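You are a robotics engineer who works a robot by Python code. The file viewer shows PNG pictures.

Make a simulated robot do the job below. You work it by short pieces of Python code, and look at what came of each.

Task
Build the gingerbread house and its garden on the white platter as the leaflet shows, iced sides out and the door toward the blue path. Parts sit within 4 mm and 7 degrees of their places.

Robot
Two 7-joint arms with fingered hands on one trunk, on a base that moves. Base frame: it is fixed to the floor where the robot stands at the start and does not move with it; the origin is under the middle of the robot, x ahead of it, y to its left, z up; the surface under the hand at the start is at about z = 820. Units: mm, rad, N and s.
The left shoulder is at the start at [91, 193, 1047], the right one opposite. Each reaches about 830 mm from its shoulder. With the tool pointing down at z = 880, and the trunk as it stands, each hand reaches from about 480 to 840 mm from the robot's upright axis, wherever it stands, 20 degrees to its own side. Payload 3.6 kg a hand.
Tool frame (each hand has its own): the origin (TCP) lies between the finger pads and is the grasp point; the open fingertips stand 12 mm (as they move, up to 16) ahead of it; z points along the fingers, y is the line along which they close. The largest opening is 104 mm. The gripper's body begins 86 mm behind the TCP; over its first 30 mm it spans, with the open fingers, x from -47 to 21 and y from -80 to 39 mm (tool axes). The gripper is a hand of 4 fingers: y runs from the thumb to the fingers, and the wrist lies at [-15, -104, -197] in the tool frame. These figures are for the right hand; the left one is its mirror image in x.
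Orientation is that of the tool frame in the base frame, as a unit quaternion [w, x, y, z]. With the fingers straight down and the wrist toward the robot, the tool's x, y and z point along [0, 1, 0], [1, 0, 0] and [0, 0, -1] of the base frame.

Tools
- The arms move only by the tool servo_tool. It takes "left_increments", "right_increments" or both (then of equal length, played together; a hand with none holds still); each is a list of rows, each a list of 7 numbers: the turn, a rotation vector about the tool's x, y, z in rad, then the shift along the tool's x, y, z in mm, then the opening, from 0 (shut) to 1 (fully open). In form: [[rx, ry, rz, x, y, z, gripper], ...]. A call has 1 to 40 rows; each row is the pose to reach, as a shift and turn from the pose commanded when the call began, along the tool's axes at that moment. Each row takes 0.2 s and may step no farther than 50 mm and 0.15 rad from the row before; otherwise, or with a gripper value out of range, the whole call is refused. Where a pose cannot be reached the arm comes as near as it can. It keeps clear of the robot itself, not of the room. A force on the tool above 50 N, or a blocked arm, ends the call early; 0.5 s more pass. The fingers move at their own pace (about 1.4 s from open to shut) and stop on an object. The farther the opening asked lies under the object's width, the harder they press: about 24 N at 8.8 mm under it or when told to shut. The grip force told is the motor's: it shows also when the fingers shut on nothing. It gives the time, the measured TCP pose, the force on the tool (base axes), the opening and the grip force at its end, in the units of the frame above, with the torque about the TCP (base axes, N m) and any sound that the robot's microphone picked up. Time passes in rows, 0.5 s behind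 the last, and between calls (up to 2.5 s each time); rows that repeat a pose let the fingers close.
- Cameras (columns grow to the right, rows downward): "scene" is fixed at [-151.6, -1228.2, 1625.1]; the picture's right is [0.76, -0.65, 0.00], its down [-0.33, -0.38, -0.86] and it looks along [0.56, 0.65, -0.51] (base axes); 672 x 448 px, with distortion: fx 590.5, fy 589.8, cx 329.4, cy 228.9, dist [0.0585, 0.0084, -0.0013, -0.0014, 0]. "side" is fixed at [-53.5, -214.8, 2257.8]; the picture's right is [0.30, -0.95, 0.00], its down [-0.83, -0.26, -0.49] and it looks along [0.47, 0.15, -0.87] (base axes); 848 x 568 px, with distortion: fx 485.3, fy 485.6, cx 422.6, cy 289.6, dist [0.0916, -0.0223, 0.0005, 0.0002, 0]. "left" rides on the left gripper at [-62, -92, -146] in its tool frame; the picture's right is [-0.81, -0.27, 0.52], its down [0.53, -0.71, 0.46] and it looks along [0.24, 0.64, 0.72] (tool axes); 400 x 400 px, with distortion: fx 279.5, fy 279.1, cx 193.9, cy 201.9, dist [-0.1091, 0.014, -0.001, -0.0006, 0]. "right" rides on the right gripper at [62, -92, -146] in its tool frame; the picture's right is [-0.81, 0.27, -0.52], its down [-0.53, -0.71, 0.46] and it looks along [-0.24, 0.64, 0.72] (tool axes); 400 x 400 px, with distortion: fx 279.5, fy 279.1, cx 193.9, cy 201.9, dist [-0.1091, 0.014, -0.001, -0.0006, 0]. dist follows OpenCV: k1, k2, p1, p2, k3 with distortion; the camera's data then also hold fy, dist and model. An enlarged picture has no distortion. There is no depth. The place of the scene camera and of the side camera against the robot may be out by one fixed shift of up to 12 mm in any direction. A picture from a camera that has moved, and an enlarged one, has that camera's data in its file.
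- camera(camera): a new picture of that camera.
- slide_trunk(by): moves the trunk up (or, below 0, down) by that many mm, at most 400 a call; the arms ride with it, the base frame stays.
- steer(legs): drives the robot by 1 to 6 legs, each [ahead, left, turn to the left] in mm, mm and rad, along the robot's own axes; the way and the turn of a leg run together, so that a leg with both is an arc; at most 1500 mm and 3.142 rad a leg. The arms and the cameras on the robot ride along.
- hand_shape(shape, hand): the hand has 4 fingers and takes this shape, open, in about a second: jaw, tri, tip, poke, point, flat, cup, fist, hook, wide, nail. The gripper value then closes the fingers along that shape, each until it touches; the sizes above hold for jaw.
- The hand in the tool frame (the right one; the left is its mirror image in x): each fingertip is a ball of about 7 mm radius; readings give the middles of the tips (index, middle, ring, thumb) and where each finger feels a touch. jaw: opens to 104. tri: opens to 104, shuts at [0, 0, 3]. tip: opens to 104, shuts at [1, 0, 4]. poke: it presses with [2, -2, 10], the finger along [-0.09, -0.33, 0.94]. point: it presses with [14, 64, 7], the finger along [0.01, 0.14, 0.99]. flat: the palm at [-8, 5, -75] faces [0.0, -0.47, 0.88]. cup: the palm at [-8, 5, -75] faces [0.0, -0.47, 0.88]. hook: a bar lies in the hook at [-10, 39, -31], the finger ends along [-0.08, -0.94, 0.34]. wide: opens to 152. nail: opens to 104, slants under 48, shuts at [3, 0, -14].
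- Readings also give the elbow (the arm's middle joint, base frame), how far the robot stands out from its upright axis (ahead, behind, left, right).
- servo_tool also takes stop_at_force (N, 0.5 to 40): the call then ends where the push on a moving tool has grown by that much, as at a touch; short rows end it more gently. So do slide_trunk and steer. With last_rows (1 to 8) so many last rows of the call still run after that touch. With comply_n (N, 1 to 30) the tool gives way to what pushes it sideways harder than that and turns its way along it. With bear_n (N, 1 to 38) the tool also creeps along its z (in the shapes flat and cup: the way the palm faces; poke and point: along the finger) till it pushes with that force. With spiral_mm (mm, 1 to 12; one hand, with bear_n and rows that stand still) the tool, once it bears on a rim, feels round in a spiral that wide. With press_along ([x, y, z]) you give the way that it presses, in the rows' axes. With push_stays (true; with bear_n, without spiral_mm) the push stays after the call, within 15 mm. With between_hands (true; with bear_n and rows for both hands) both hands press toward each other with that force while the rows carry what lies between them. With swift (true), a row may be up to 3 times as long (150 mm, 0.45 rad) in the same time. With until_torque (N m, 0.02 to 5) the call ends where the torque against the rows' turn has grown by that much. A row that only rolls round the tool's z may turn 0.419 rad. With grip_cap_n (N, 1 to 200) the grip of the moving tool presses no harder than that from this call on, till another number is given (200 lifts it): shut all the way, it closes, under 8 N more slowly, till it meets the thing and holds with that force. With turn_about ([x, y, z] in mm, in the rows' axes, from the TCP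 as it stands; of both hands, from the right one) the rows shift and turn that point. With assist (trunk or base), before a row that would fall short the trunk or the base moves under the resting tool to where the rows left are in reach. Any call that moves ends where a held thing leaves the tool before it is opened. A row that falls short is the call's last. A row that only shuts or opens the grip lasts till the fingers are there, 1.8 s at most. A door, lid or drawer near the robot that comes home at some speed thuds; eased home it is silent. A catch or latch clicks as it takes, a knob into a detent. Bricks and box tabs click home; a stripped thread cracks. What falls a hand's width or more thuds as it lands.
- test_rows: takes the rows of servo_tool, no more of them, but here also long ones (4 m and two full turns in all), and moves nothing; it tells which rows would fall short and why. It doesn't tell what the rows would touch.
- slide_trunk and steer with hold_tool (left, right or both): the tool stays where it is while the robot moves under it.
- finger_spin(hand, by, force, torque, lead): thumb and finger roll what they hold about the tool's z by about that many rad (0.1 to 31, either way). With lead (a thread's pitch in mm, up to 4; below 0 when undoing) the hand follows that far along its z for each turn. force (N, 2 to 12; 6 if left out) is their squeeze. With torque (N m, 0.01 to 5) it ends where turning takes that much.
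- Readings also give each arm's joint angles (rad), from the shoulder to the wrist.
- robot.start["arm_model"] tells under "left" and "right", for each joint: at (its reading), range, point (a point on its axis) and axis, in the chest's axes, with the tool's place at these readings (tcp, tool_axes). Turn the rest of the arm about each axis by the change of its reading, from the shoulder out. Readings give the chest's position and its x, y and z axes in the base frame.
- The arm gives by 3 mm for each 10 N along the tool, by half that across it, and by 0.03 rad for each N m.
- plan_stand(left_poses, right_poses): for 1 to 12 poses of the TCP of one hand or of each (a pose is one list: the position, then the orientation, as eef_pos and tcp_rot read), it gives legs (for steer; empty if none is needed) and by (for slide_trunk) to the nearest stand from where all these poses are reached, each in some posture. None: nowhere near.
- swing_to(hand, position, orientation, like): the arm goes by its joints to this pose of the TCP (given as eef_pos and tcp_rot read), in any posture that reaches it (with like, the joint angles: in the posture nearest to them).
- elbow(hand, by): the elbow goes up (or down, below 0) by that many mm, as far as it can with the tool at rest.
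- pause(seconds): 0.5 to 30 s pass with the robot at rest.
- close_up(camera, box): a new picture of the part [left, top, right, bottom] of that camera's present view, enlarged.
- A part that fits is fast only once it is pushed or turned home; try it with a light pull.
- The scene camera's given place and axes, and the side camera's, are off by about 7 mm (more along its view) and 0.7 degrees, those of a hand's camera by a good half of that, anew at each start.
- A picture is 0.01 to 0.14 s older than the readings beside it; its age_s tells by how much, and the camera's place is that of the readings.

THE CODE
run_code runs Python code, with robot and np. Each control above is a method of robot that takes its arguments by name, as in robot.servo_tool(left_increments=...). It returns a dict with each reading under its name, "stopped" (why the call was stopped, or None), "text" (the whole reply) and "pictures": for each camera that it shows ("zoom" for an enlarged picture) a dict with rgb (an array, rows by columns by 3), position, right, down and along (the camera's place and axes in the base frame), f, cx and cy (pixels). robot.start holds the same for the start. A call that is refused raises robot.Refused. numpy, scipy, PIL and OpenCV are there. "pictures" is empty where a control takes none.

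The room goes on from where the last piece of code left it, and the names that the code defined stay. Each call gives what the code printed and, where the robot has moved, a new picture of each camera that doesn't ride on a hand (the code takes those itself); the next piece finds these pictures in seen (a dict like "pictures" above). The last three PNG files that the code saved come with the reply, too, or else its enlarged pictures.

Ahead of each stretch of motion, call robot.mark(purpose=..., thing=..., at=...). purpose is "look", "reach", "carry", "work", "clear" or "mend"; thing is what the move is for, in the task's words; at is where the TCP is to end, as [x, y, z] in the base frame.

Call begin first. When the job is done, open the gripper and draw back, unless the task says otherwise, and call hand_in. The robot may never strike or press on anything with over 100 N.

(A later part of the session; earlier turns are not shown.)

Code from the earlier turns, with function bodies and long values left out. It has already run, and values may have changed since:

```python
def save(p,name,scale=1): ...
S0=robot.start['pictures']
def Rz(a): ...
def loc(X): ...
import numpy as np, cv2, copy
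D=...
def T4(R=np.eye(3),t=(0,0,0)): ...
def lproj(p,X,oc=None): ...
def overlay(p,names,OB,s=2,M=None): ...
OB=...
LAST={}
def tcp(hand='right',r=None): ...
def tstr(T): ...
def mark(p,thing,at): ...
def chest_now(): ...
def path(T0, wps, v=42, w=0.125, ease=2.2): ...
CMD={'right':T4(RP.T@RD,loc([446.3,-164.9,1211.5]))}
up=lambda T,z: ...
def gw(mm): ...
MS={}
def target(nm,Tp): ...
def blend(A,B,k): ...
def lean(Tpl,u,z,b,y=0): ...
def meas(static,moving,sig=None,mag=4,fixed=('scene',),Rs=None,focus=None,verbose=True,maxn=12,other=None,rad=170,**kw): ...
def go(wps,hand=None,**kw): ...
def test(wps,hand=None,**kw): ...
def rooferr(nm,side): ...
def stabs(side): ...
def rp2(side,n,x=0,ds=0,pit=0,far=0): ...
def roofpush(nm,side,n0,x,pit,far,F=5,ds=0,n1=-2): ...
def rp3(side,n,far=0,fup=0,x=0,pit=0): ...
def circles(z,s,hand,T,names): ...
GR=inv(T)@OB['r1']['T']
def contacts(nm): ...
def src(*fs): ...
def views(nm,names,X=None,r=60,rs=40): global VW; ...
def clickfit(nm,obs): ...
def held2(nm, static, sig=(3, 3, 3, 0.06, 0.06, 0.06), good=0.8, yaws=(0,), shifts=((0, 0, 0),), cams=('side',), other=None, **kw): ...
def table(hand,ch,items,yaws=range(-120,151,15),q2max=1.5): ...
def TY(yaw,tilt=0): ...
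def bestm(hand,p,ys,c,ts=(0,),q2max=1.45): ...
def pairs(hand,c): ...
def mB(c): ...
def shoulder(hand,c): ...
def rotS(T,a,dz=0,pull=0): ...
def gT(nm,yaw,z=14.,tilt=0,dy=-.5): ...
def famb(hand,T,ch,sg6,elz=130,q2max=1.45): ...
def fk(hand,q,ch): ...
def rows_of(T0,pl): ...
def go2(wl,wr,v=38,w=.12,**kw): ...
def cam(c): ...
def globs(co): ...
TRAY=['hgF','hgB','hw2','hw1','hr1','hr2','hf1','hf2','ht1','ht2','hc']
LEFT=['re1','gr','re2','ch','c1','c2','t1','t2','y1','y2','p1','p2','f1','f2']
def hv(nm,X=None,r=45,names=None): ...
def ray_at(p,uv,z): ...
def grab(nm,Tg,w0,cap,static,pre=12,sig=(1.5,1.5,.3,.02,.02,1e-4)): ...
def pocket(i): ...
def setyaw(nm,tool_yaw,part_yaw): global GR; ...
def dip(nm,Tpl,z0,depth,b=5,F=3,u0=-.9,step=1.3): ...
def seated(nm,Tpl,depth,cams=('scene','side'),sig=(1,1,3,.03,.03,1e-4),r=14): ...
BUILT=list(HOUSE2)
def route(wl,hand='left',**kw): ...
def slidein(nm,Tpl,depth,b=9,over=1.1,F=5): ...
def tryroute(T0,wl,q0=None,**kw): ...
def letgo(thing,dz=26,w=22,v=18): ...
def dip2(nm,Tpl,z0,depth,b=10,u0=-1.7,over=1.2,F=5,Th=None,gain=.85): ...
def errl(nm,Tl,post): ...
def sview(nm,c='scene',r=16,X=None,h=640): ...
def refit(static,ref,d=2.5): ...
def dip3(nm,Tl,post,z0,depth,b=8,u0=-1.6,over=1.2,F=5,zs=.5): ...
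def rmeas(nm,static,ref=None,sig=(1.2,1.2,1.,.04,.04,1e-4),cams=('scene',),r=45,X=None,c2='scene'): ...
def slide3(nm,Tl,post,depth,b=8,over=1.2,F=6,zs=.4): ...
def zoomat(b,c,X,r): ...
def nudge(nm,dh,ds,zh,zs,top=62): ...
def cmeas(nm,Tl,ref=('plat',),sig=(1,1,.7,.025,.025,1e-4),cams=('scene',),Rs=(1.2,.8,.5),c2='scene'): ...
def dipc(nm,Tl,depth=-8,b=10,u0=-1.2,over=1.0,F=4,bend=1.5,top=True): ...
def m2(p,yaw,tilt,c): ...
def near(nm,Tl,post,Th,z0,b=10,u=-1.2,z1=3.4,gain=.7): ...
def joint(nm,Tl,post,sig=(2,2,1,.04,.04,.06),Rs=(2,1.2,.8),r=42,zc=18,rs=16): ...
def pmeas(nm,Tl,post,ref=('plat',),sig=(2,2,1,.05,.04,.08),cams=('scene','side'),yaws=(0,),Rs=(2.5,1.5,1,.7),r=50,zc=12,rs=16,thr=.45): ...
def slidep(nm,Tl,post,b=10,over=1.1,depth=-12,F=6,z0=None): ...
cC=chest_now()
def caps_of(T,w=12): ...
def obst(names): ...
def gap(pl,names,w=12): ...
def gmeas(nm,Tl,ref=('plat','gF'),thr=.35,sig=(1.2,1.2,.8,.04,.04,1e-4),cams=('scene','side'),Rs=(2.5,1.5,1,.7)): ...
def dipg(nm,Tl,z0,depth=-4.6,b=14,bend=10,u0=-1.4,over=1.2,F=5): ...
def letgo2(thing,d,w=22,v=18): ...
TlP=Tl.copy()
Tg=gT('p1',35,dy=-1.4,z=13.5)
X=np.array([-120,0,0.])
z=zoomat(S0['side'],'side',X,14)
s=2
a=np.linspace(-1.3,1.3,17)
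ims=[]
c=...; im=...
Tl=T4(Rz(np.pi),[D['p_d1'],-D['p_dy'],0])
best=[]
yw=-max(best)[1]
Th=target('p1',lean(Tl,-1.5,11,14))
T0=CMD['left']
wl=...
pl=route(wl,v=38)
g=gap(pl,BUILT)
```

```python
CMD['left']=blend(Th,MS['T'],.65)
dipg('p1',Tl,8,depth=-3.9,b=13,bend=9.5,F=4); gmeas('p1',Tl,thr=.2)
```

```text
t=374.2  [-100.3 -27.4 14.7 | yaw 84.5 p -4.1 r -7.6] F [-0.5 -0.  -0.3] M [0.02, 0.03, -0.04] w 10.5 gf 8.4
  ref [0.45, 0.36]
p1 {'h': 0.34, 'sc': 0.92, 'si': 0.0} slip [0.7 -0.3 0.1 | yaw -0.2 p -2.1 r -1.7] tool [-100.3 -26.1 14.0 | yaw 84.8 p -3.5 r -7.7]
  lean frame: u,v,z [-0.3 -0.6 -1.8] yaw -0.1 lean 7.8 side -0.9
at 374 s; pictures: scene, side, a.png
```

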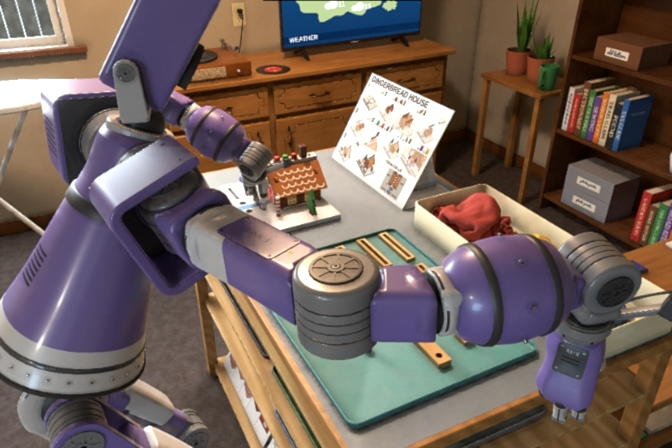

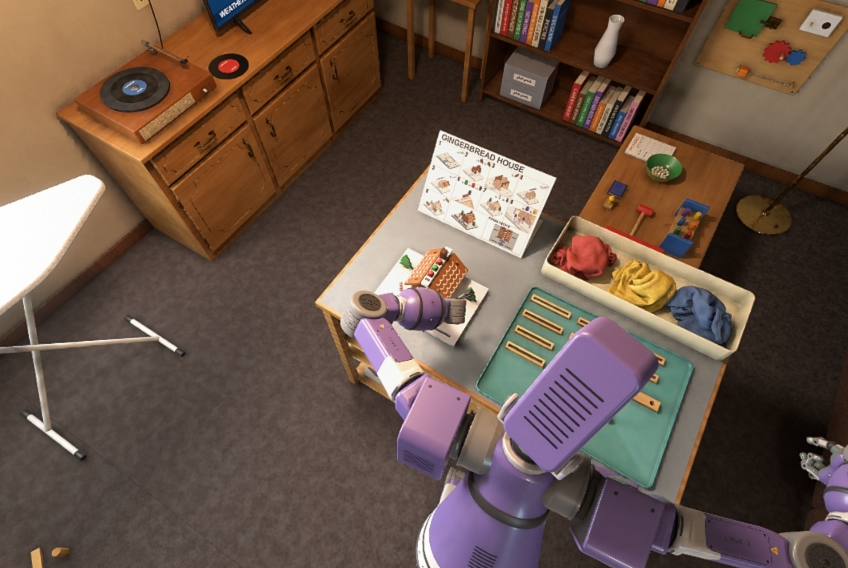

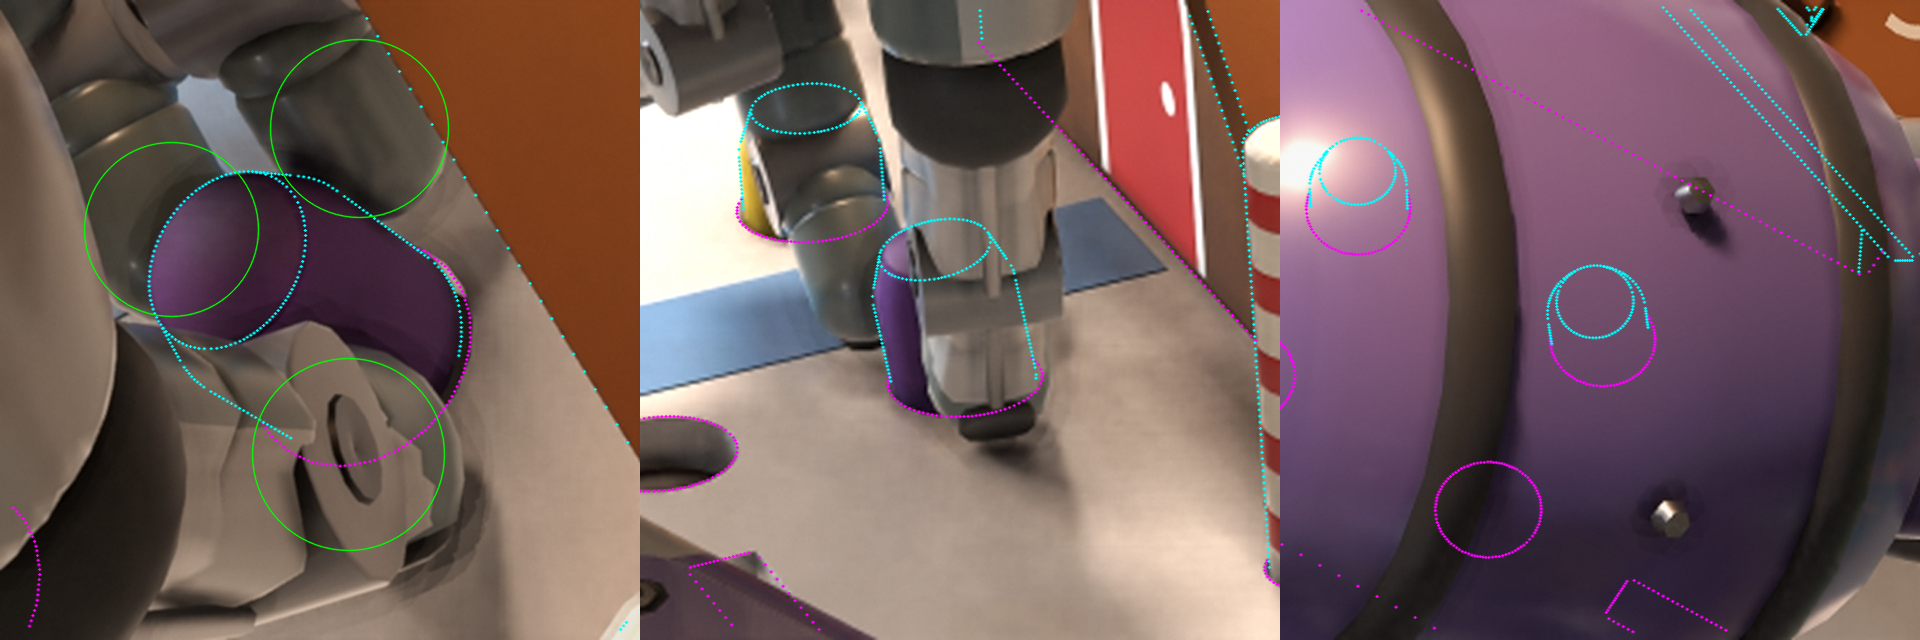

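```python
go(None,pl=[(up(CMD['left'],-.9),0),(up(CMD['left'],-1.7),0)],stop_at_force=3); CMD['left']=tcp('left')
TlP=Tl.copy(); letgo2('purple gumdrop',[-10,0,26],w=21); LEFT.remove('p1')
T0=CMD['left']=tcp('left'); Tg=gT('p2',-35,dy=-1.4,z=14.2)
wl=[(T4(blend(T0,Tg,.06)[:3,:3],[-142,-85,72]),gw(22)),(T4(blend(T0,Tg,.6)[:3,:3],[-105,-380,85]),gw(22)),(T4(blend(T0,Tg,.95)[:3,:3],[-120,-600,72]),gw(22)),(up(Tg,42),gw(22)),(up(Tg,27),gw(22))]
pl=route(wl); g=gap([(T0,0)]+pl,BUILT+['f1','f2'],w=22); print(g); assert min(g)>10
mark('reach','purple gumdrop',Tg[:3,3]); go(None,pl=pl); Th=pl[-1][0]; print(np.round(LAST['left_joint angles'],2),loc(LAST['left_elbow']).round())
seated('p1',TlP,-6.8,sig=(.5,.5,2,.04,.04,1e-4)); BUILT.append('p1')
T=meas(TRAY+LEFT,[],fixed=(),focus=OB['p2']['T'][:3,3],rad=300); save(np.hstack([overlay(MS['b'],MS['names'],OB,1.6),hv('p2')]),'a.png'); print(tstr(Tg))
```

```text
t=375.3 STOP:stopped in row 2 ( force [-100.4 -26.7 13.1 | yaw 84.5 p -4.0 r -7.7] F [-0.1  0.4 -0.3] M [-0.01, 0.02, 0.01] w 11.0 gf 10.3
t=377.4  [-109.8 -29.1 41.9 | yaw 84.5 p -4.0 r -7.7] F [ 0.8 -0.1 -0.9] M [-0.0, 0.02, -0.01] w 22.0 gf 0.0
20 rows, margin 0.14 q2 -0.15..1.18 lowest elbow [-180. -303.  324.] [ 1.8 -0.1 -1.9  1.7  0.7 -1.1  1.4] every row is in reach
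[13, 16, 18, 24, 32, 36, 36, 35, 40, 46, 55, 65, 76, 89, 103, 118, 133, 146, 157, 170, 177, 161, 144, 127, 110, 94, 79, 64, 53, 46, 44, 44, 42, 41, 41, 47, 58, 62, 70, 69, 68]
t=381.9  [-128.4 -645.3 24.6 | yaw -34.9 p 0.6 r 0.5] F [-0.1 -1.   0.6] M [-0.01, 0.03, 0.01] w 23.2 gf 0.0
[ 1.7 -0.1 -1.8  1.7  0.6 -1.2  1.3] [-191. -295.  282.]
p1 [-100.2 -25.8 -6.5 | yaw 180.0 p -0.4 r 1.5] sd [0.18, 0.21, 0.21, 1.06, 1.07, 0.01] {'scene': '59/62 0.08', 'side': '63/63 0.08'}
  off [ 0.2 -0.2 -6.5] tilt -0.4 1.5
tool [-128.2 -645.5 24.8 | yaw -34.8 p 0.5 r 0.6] camoff [-1.2  1.2  0.1] [-0.19, -0.08, 0.14]
[-128.7 -647.1 3.4 | yaw -35.0 p 0.0 r 0.0]
at 382 s; pictures: scene, side, s.png, a.png
```

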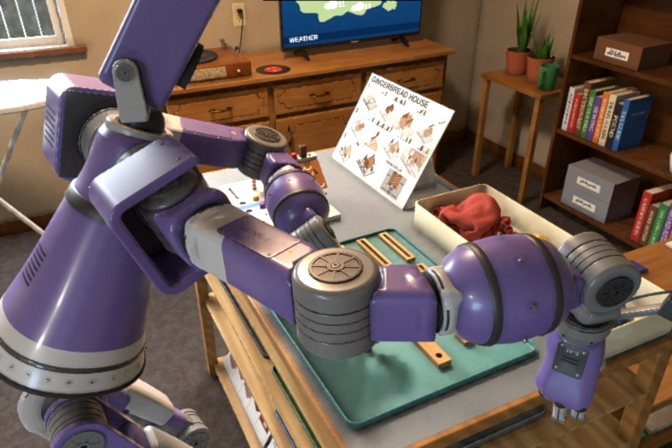

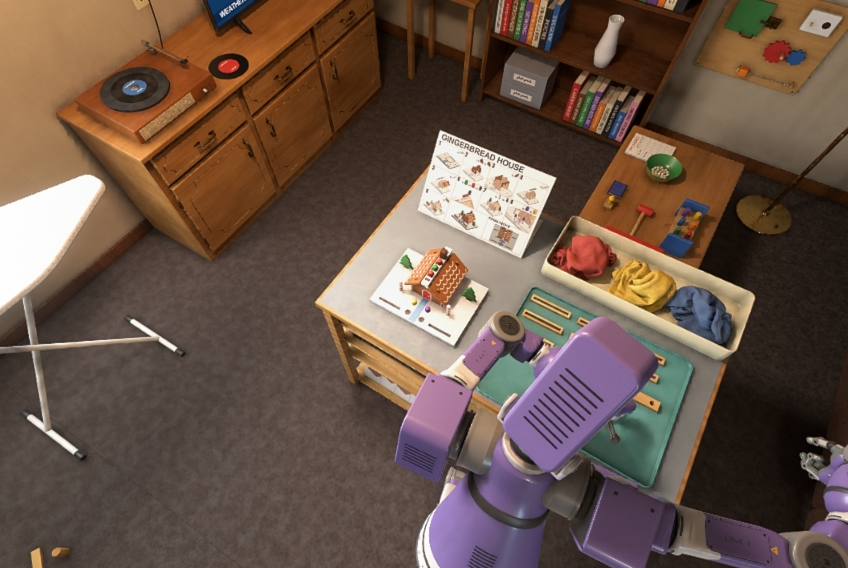

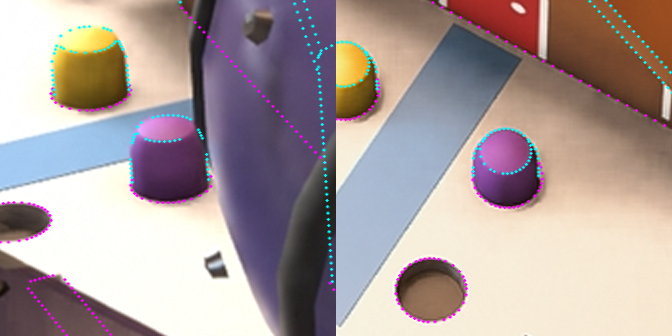

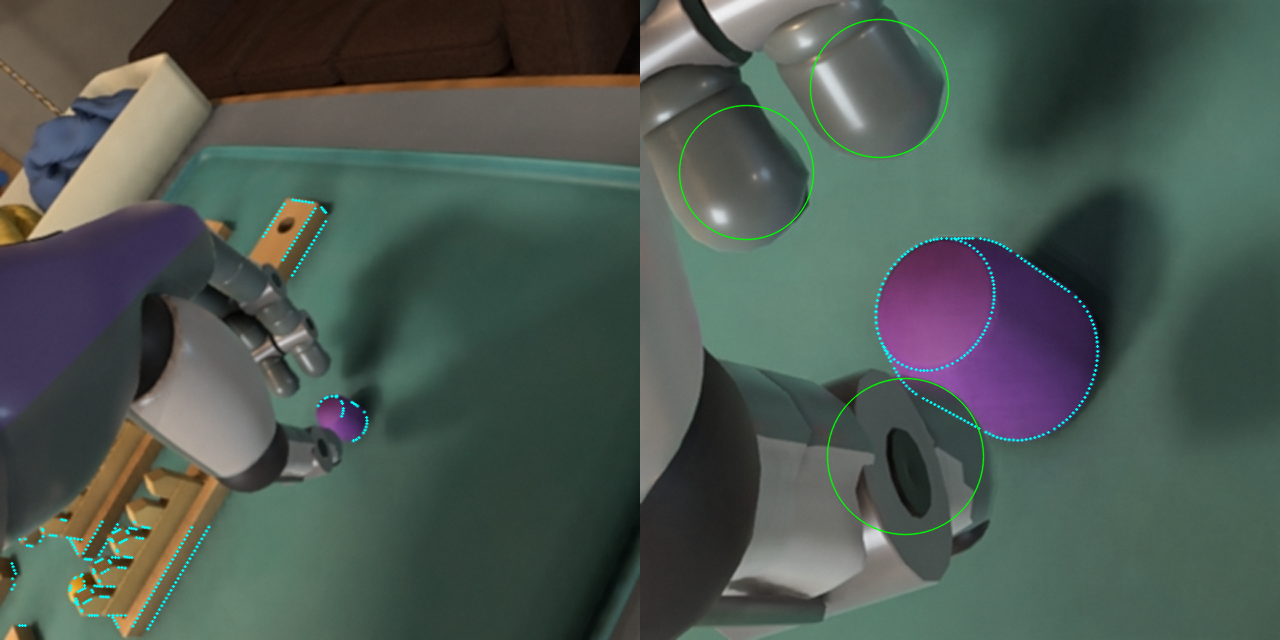

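```python
CMD['left']=blend(Th,MS['T'],.85)
grab('p2',Tg,22,12,TRAY+LEFT,pre=11)
assert 8<LAST['left_gripper_width']<16 and abs(GR[0,3])<3
Tl=T4(Rz(np.radians(200)),[D['p_d2'],D['p_dy'],0]); best=[]
for yw in(15,30,45,60):
    setyaw('p2',yw,200); g=[gap([(target('p2',lean(Tl,-1.5,11,11)),0)],BUILT)[0],gap([(target('p2',lean(Tl,0,-4.5,2)),0)],BUILT,w=22)[0]]; T_=target('p2',lean(Tl,0,0,11))
    print(yw,g,round(float(famb('left',T_,cC,-1,q2max=1.6)[0]),2)); best.append((min(min(g),9),-yw))
yw=-max(best)[1]; setyaw('p2',yw,200); Th=target('p2',lean(Tl,-1.5,11,11)); T0=CMD['left']
wl=[(up(T0,30),0),(T4(blend(T0,Th,.15)[:3,:3],[-118,-570,80]),0),(T4(blend(T0,Th,.6)[:3,:3],[-125,-300,85]),0),(T4(blend(T0,Th,.95)[:3,:3],[-165,-60,70]),0),(T4(Th[:3,:3],Th[:3,3]+[-4,-2,13]),0),(Th,0)]
pl=route(wl,v=40); g=gap(pl,BUILT+['f1','f2']); print(yw,g); assert min(g)>=9
mark('carry','purple gumdrop',target('p2',lean(Tl,0,-4.5,2))[:3,3]); go(None,pl=pl); print(np.round(LAST['left_joint angles'],2))
gmeas('p2',Tl); print(tstr(Th))
```

```text
t=384.3  [-128.9 -646.5 3.3 | yaw -35.0 p -0.1 r -0.3] F [0.3 0.2 0.2] M [0.02, -0.03, 0.06] w 11.1 gf 7.8
  tips [[-8.8, 13.0, 4.2], [8.8, 10.8, 4.2], [24.7, -7.5, -58.4], [0.2, -13.1, 3.3]] [[-7.3, 7.9, 3.4], [4.8, 7.1, 4.6], None, [-0.7, -7.4, 2.9]]
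p2 [-128.1 -648.6 -14.4 | yaw -0.0 p 1.0 r -0.3] {'h': 0.58} moved [-0.5 -0.7  0. ] tool [-128.4 -647.0 2.0 | yaw -34.8 p 0.0 r -0.3] in tool [-1.1 1.2 16.4 | yaw 55.2 p -0.8 r 180.0]
  touch in part [[1.8, -8.9, 13.1], [8.1, 1.4, 12.0], [-7.0, 5.2, 13.4]]
  tips in part [[5.1, -13.1, 12.3], [13.4, 2.6, 12.4], [-11.2, 9.2, 13.0]]
15 [16, 1] 0.55
30 [15, 2] 0.49
45 [15, 6] 0.46
60 [17, 10] 0.46
20 rows, margin 0.04 q2 -0.07..1.49 lowest elbow [-271.  -84.  245.] [ 1.8  1.4 -2.1  2.1  0.3 -1.2  2.1] every row is in reach
60 [65, 64, 64, 54, 49, 45, 48, 49, 50, 51, 53, 60, 72, 87, 104, 121, 140, 160, 180, 177, 159, 142, 126, 108, 92, 79, 69, 60, 54, 53, 57, 51, 48, 46, 43, 37, 27, 22, 17]
t=388.7  [-139.8 23.2 26.3 | yaw 60.4 p -9.0 r -6.8] F [-0.9 -0.   0.6] M [-0.01, -0.0, -0.01] w 11.1 gf 11.7
[ 1.1  1.4 -1.2  2.   0.3 -1.2  2. ]
  ref [0.48, 0.49]
p2 {'h': 0.62, 'sc': 0.51, 'si': 0.0} slip [0.0 0.3 0.0 | yaw 0.2 p -0.4 r 0.9] tool [-140.1 23.6 26.1 | yaw 60.5 p -8.9 r -7.0]
  lean frame: u,v,z [-3.9  2.5 10.3] yaw 0.1 lean 10.7 side 1.3
[-143.0 24.8 26.8 | yaw 60.6 p -9.1 r -6.6]
at 389 s; pictures: scene, side, a.png
```

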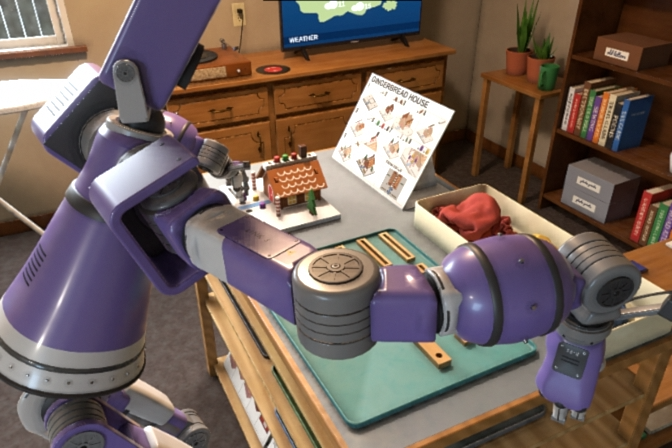

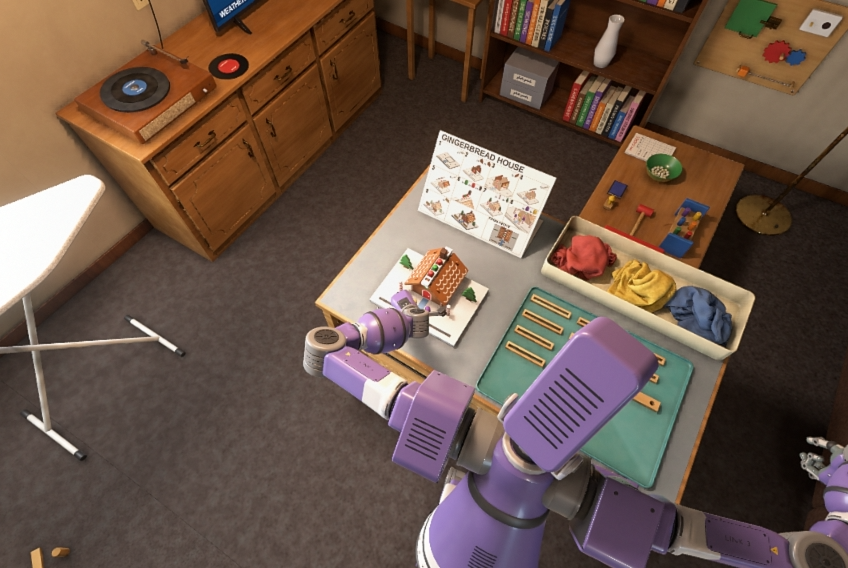

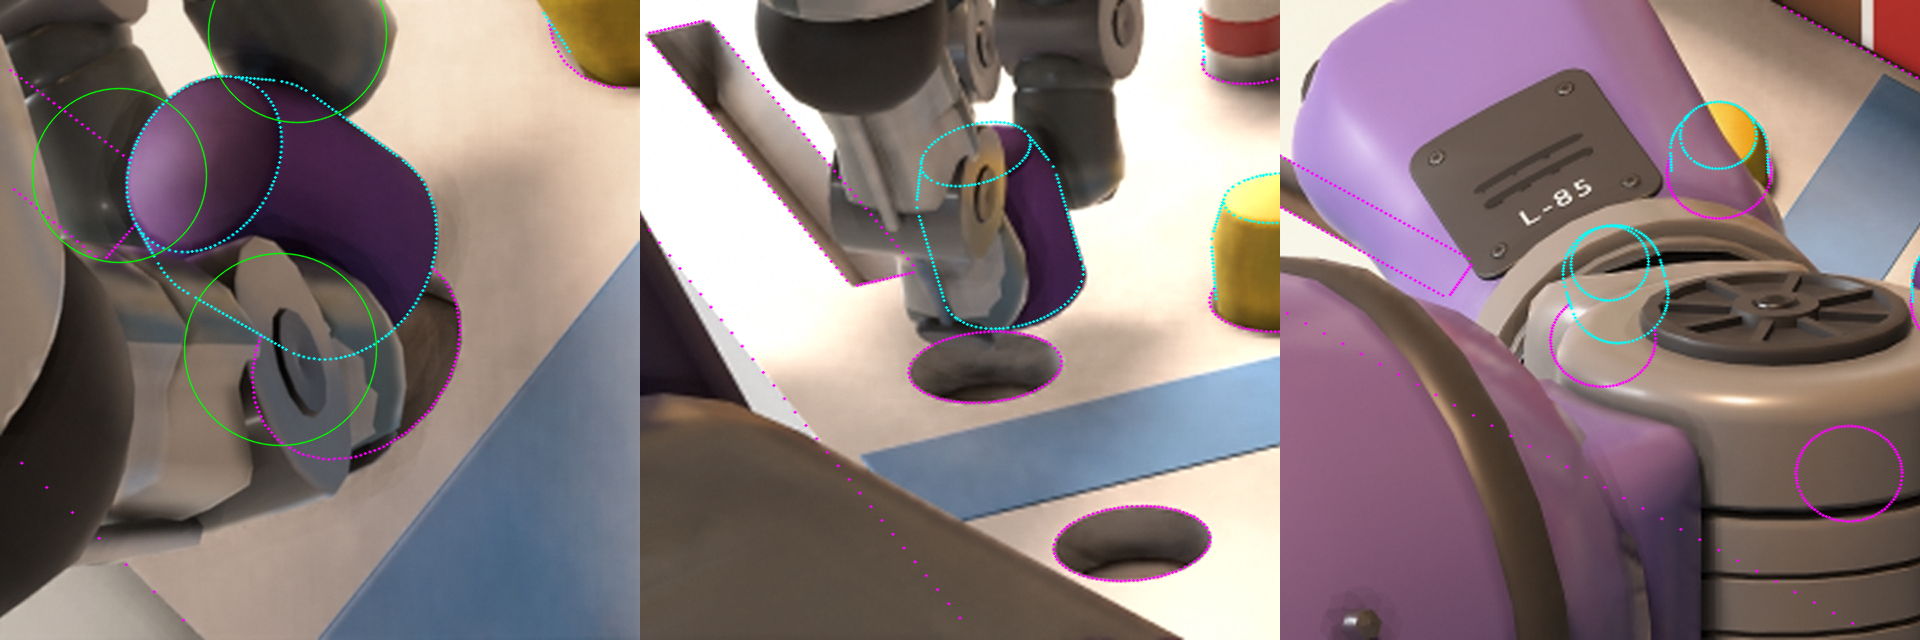

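```python
CMD['left']=blend(Th,MS['T'],.75)
dipg('p2',Tl,8,depth=-4.3,b=11,bend=2,F=4.5); gmeas('p2',Tl,thr=.2)
```

```text
t=391.4  [-141.1 26.1 12.4 | yaw 59.6 p -3.0 r -0.1] F [ 0.1 -0.2  2.6] M [-0.02, 0.04, 0.02] w 11.2 gf 12.1
  ref [0.4, 0.35]
p2 {'h': 0.56, 'sc': 0.44, 'si': 0.0} slip [0.2 -0.2 0.0 | yaw -0.0 p -0.4 r -0.3] tool [-141.1 26.1 13.1 | yaw 59.7 p -3.0 r -0.4]
  lean frame: u,v,z [-1.1 -0.6 -3.3] yaw -0.2 lean 1.5 side -0.2
at 391 s; pictures: scene, side, a.png
```

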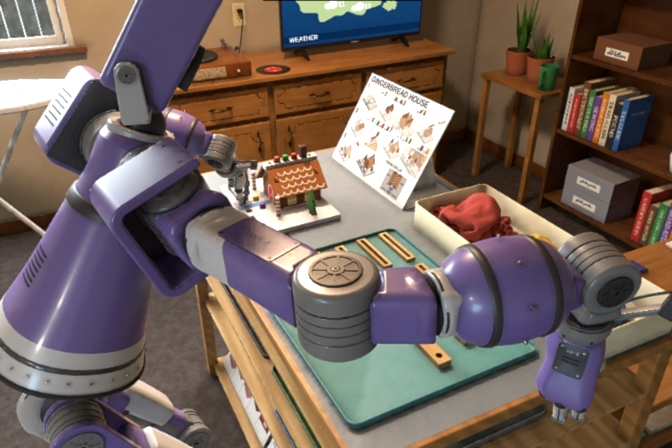

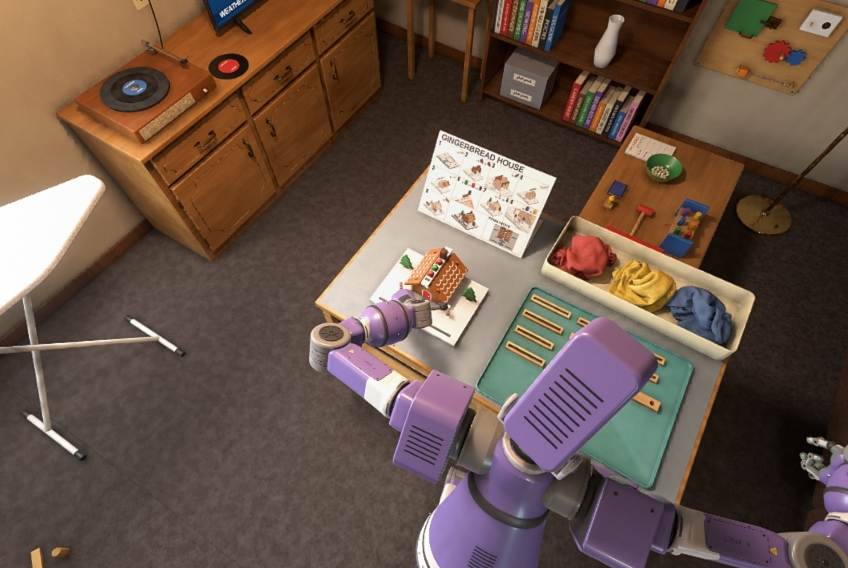

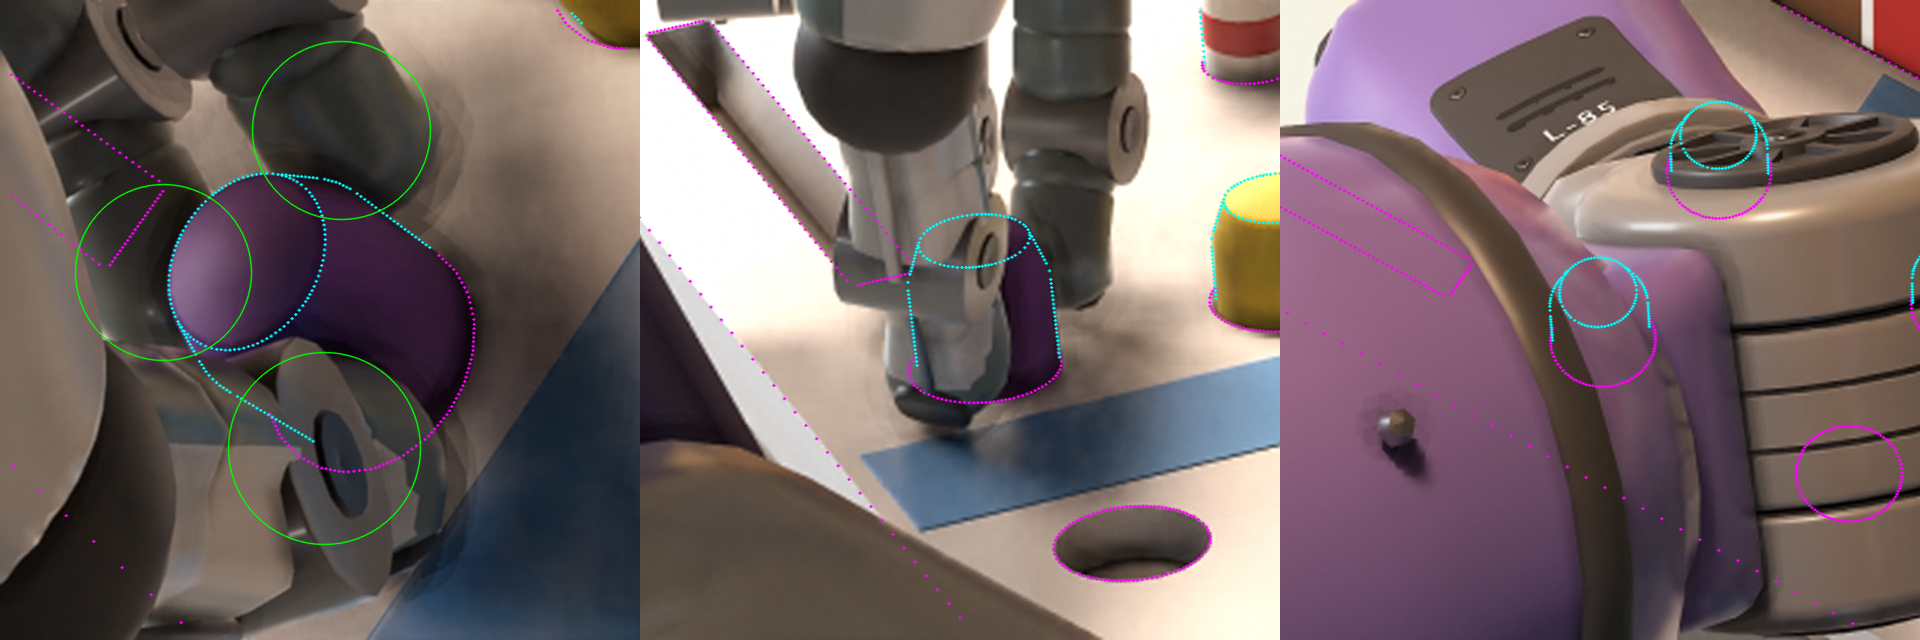

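```python
TlP=Tl.copy(); CMD['left']=tcp('left'); letgo2('purple gumdrop',[-4,0,26],w=21); LEFT.remove('p2')
T0=CMD['left']; Tg=gT('y2',68,dy=-1.4,z=14.4)
print('at grasp',gap([(Tg,0)],['f1','f2','hf1','hf2'],w=22))
wl=[(T4(blend(T0,Tg,.1)[:3,:3],[-150,-45,70]),gw(22)),(T4(blend(T0,Tg,.6)[:3,:3],[-100,-290,85]),gw(22)),(up(Tg,62),gw(22)),(up(Tg,30),gw(22))]
print(test(wl+[(Tg,gw(22))])[:200]); pl=route(wl); g=gap([(T0,0)]+pl,BUILT+['f1','f2'],w=22); print(g); assert min(g)>8
mark('reach','yellow gumdrop',Tg[:3,3]); go(None,pl=pl); Th=pl[-1][0]; print(np.round(LAST['left_joint angles'],2),loc(LAST['left_elbow']).round())
seated('p2',TlP,-6.8,sig=(.5,.5,2,.04,.04,1e-4)); BUILT.append('p2')
T=meas(TRAY+LEFT,[],fixed=(),focus=OB['y2']['T'][:3,3],rad=260); save(np.hstack([overlay(MS['b'],MS['names'],OB,1.6),hv('y2')]),'a.png'); print(tstr(Tg))
```

```text
t=393.5  [-145.7 26.0 37.6 | yaw 59.5 p -3.2 r -0.2] F [-0.1  0.5  0.1] M [-0.03, -0.06, 0.0] w 21.6 gf 0.0
at grasp [2]
every row is in reach
15 rows, margin -0.13 q2 -0.21..1.43 lowest elbow [-286.  -51.  270.] [ 1.8 -0.2 -1.9  1.2  1.2 -1.8  2.6] every row is in reach
[24, 25, 27, 27, 29, 29, 31, 37, 37, 37, 43, 54, 69, 84, 101, 119, 135, 148, 162, 155, 135, 116, 97, 79, 62, 47, 37, 25, 16, 12, 9]
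t=397.0  [-42.4 -493.8 31.5 | yaw 68.4 p -0.3 r -0.0] F [ 1.7  0.6 -0.1] M [0.03, 0.01, -0.02] w 23.0 gf 0.0
[ 1.7 -0.2 -1.7  1.2  0.9 -1.9  2.5] [-193. -321.  288.]
p2 [-139.8 26.0 -6.4 | yaw -160.0 p -1.6 r 0.9] sd [0.18, 0.24, 0.23, 1.1, 1.14, 0.01] {'scene': '62/65 0.06', 'side': '57/57 0.08'}
  off [-0.2  0.  -6.4] tilt -1.6 0.9
tool [-40.6 -493.8 31.2 | yaw 68.5 p -0.4 r 0.4] camoff [ 2.5 -1.4  0.1] [-0.02, -0.38, 0.16]
[-42.6 -492.8 3.6 | yaw 68.0 p 0.0 r 0.0]
at 397 s; pictures: scene, side, s.png, a.png
```

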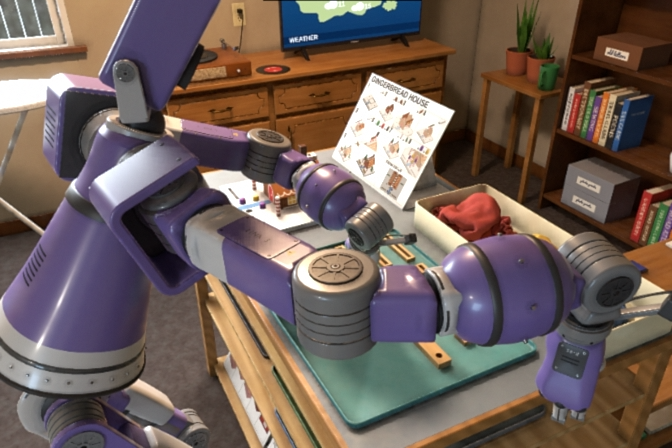

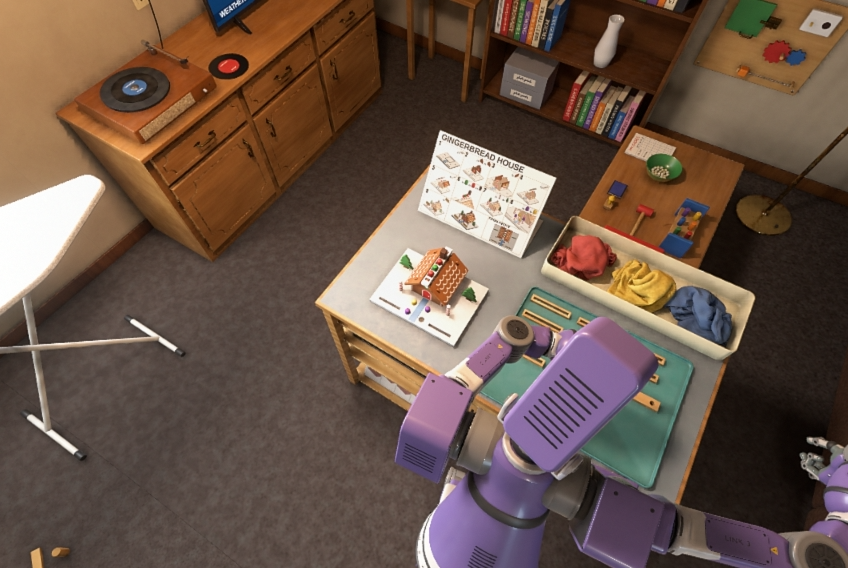

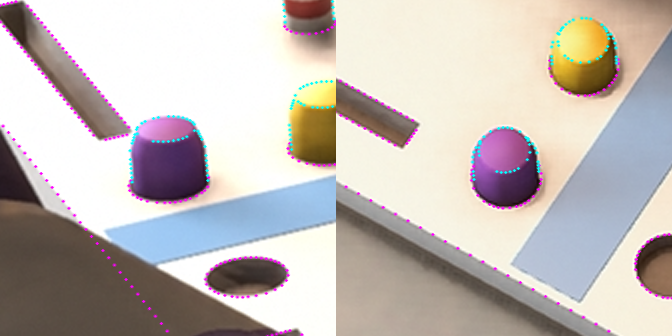

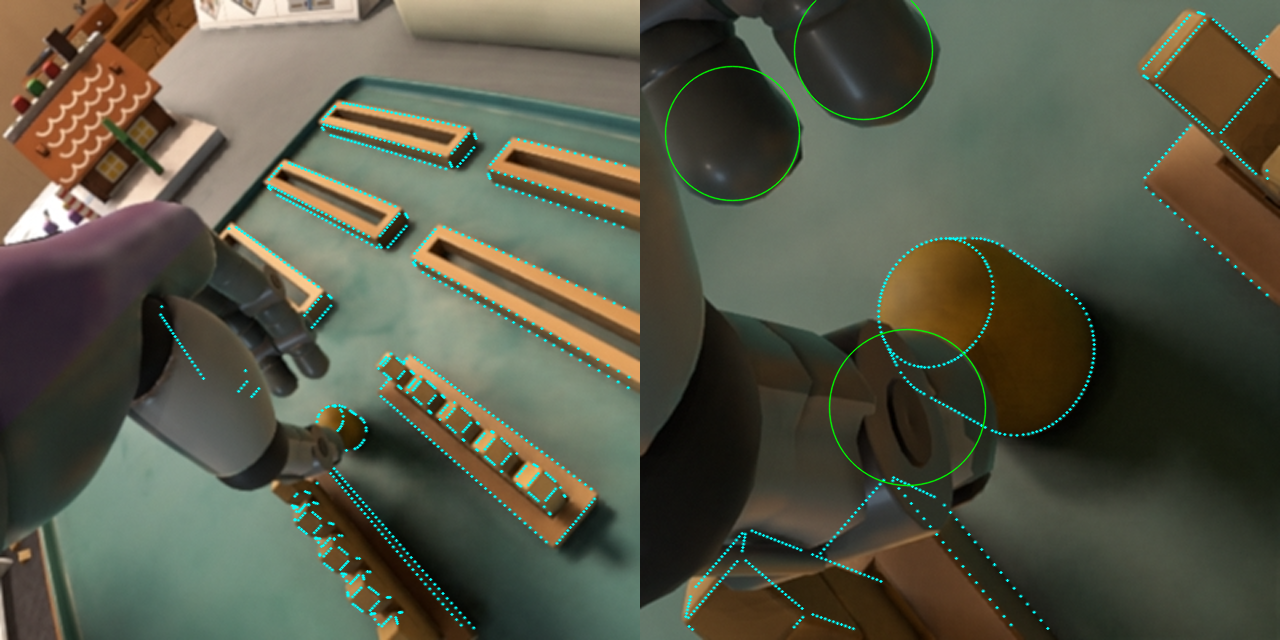

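```python
CMD['left']=blend(Th,MS['T'],.7); ok=[]
for yw in(68,72,76,80):
    T_=T4(np.eye(3),[.6,0,0])@gT('y2',yw,dy=-1.0,z=14.4); s=test([(up(T_,14),0),(T_,0)]); g=[gap([(T_,0)],[n],w=20)[0] for n in('f1','hf1','f2','hf2')]; print(yw,g,round(float(famb('left',T_,chest_now(),-1)[0]),2),s[:80])
    if s.startswith('every') and yw<=76: ok.append(T_)
Tg=ok[-1]
grab('y2',Tg,20,12,TRAY+LEFT,pre=15); print(np.round(LAST['left_joint angles'],2))
```

```text
68 [3, 3, 20, 10] 0.16 every row is in reach
72 [5, 4, 21, 11] -1.0 every row is in reach
76 [7, 5, 22, 12] -1.0 every row is in reach
80 [9, 6, 23, 13] -1.0 every row is in reach
t=399.3  [-40.1 -491.2 4.6 | yaw 75.8 p 0.2 r -0.5] F [0.7 0.3 0.7] M [-0.01, 0.03, -0.05] w 8.1 gf 8.6
  tips [[-9.6, 11.1, 3.5], [7.1, 12.9, 3.4], [25.4, -7.0, -58.1], [-0.2, -13.4, 2.3]] [[-4.6, 7.2, 4.2], [6.2, 8.3, 4.0], None, [1.1, -7.2, 3.0]]
y2 [-41.7 -489.4 -14.4 | yaw -0.0 p 0.1 r -0.1] {'h': 0.94} moved [0.3 2.  0.1] tool [-40.4 -491.0 5.2 | yaw 75.8 p 0.3 r -0.4] in tool [1.9 1.3 19.6 | yaw 165.9 p -0.4 r -179.8]
  touch in part [[7.6, 4.2, 15.5], [-2.6, 7.9, 15.6], [-1.5, -8.4, 16.7]]
  tips in part [[13.4, 6.7, 16.2], [-2.4, 12.6, 16.2], [-1.7, -14.7, 17.4]]
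[ 1.6 -0.2 -1.7  1.1  0.9 -1.9  2.5]
at 399 s; pictures: scene, side, a.png
```

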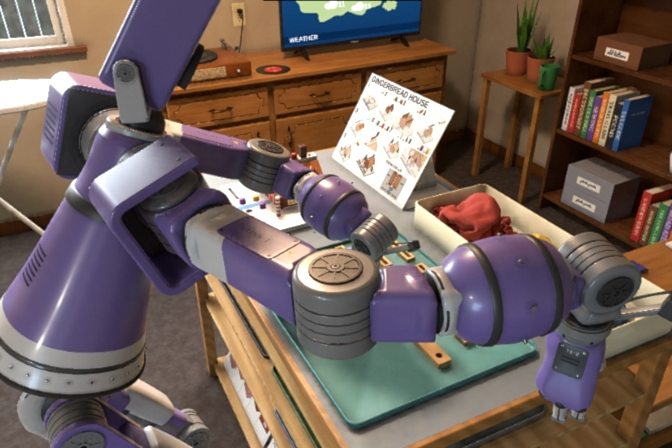

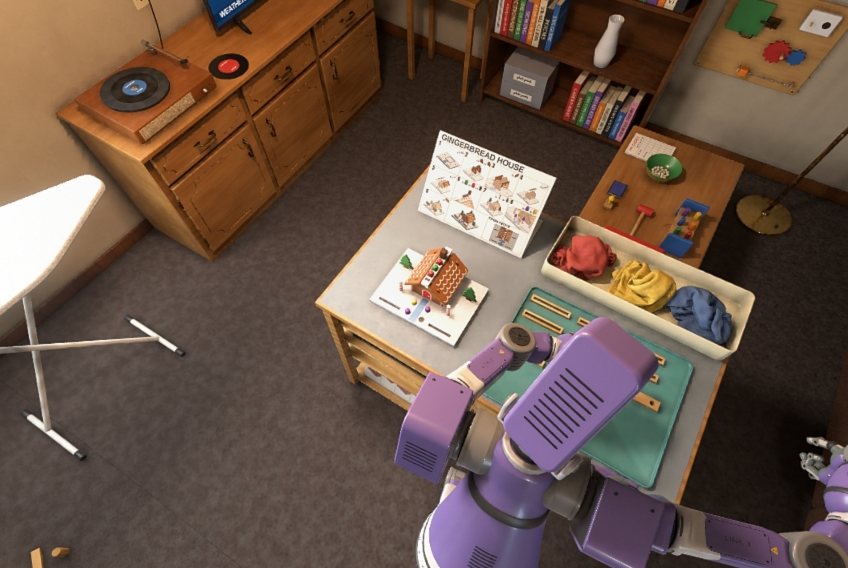

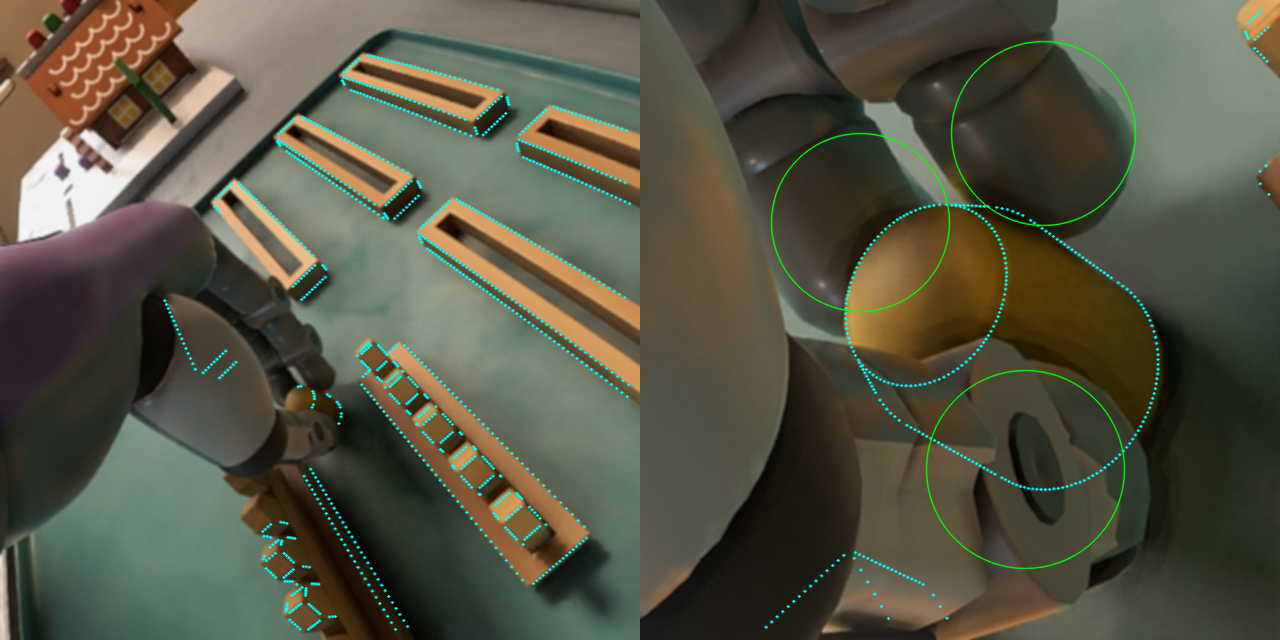

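```python
Tl=T4(Rz(np.radians(200)),[D['p_d2'],-D['p_dy'],0]); best=[]
for yw in(60,68,75):
    setyaw('y2',yw,200); g=[gap([(target('y2',lean(Tl,-1.5,11,11)),0)],BUILT)[0],gap([(target('y2',lean(Tl,0,-5.5,2)),0)],BUILT,w=22)[0]]; T_=target('y2',lean(Tl,0,0,11))
    print(yw,g,round(float(famb('left',T_,cC,-1,q2max=1.6)[0]),2)); best.append((min(min(g),9),-yw))
yw=-max(best)[1]; setyaw('y2',yw,200); Th=target('y2',lean(Tl,-1.5,11,11)); T0=CMD['left']
wl=[(up(T0,12),0),(T4(blend(T0,Th,.1)[:3,:3],T0[:3,3]+[0,12,42]),0),(T4(blend(T0,Th,.55)[:3,:3],[-95,-290,72]),0),(T4(blend(T0,Th,.95)[:3,:3],[-152,-90,62]),0),(T4(Th[:3,:3],Th[:3,3]+[-3,-2,13]),0),(Th,0)]
route(wl,v=38); pl=[(up(T0,3),0),(up(T0,10),0)]+path(up(T0,10),wl[1:],v=38); g=gap(pl,BUILT+['f1','f2']); print(yw,g); assert min(g)>=6
mark('carry','yellow gumdrop',target('y2',lean(Tl,0,-5.5,2))[:3,3]); go(None,pl=pl); print(np.round(LAST['left_joint angles'],2))
gmeas('y2',Tl,sig=(1.5,1.5,1.2,.06,.06,1e-4)); print(tstr(Th))
```

```text
60 [17, 8] 0.35
68 [17, 9] 0.37
75 [19, 9] 0.4
16 rows, margin 0.15 q2 -0.23..1.30 lowest elbow [-192. -332.  294.] [ 2.   1.3 -2.2  2.2  0.4 -1.4  2.4] every row is in reach
68 [10, 11, 11, 14, 15, 20, 30, 43, 59, 75, 93, 109, 124, 140, 156, 151, 140, 129, 114, 100, 87, 74, 62, 52, 46, 43, 44, 45, 41, 35, 28, 22, 17]
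t=403.1  [-144.3 -28.6 31.2 | yaw 68.6 p -7.5 r -8.2] F [-0.1  0.2  0. ] M [-0.01, 0.04, 0.01] w 6.9 gf 12.1
[ 1.9  1.3 -2.2  2.2  0.4 -1.4  2.4]
  ref [0.54, 0.61]
y2 {'h': 0.92, 'sc': 0.42, 'si': 0.0} slip [-0.5 1.1 0.2 | yaw 0.3 p -0.4 r 1.8] tool [-144.6 -28.3 31.3 | yaw 68.7 p -7.3 r -8.3]
  lean frame: u,v,z [ 1.4 -0.6 12.2] yaw 0.5 lean 10.4 side 1.6
[-141.0 -28.6 30.4 | yaw 68.5 p -7.2 r -8.6]
at 403 s; pictures: scene, side, a.png
```

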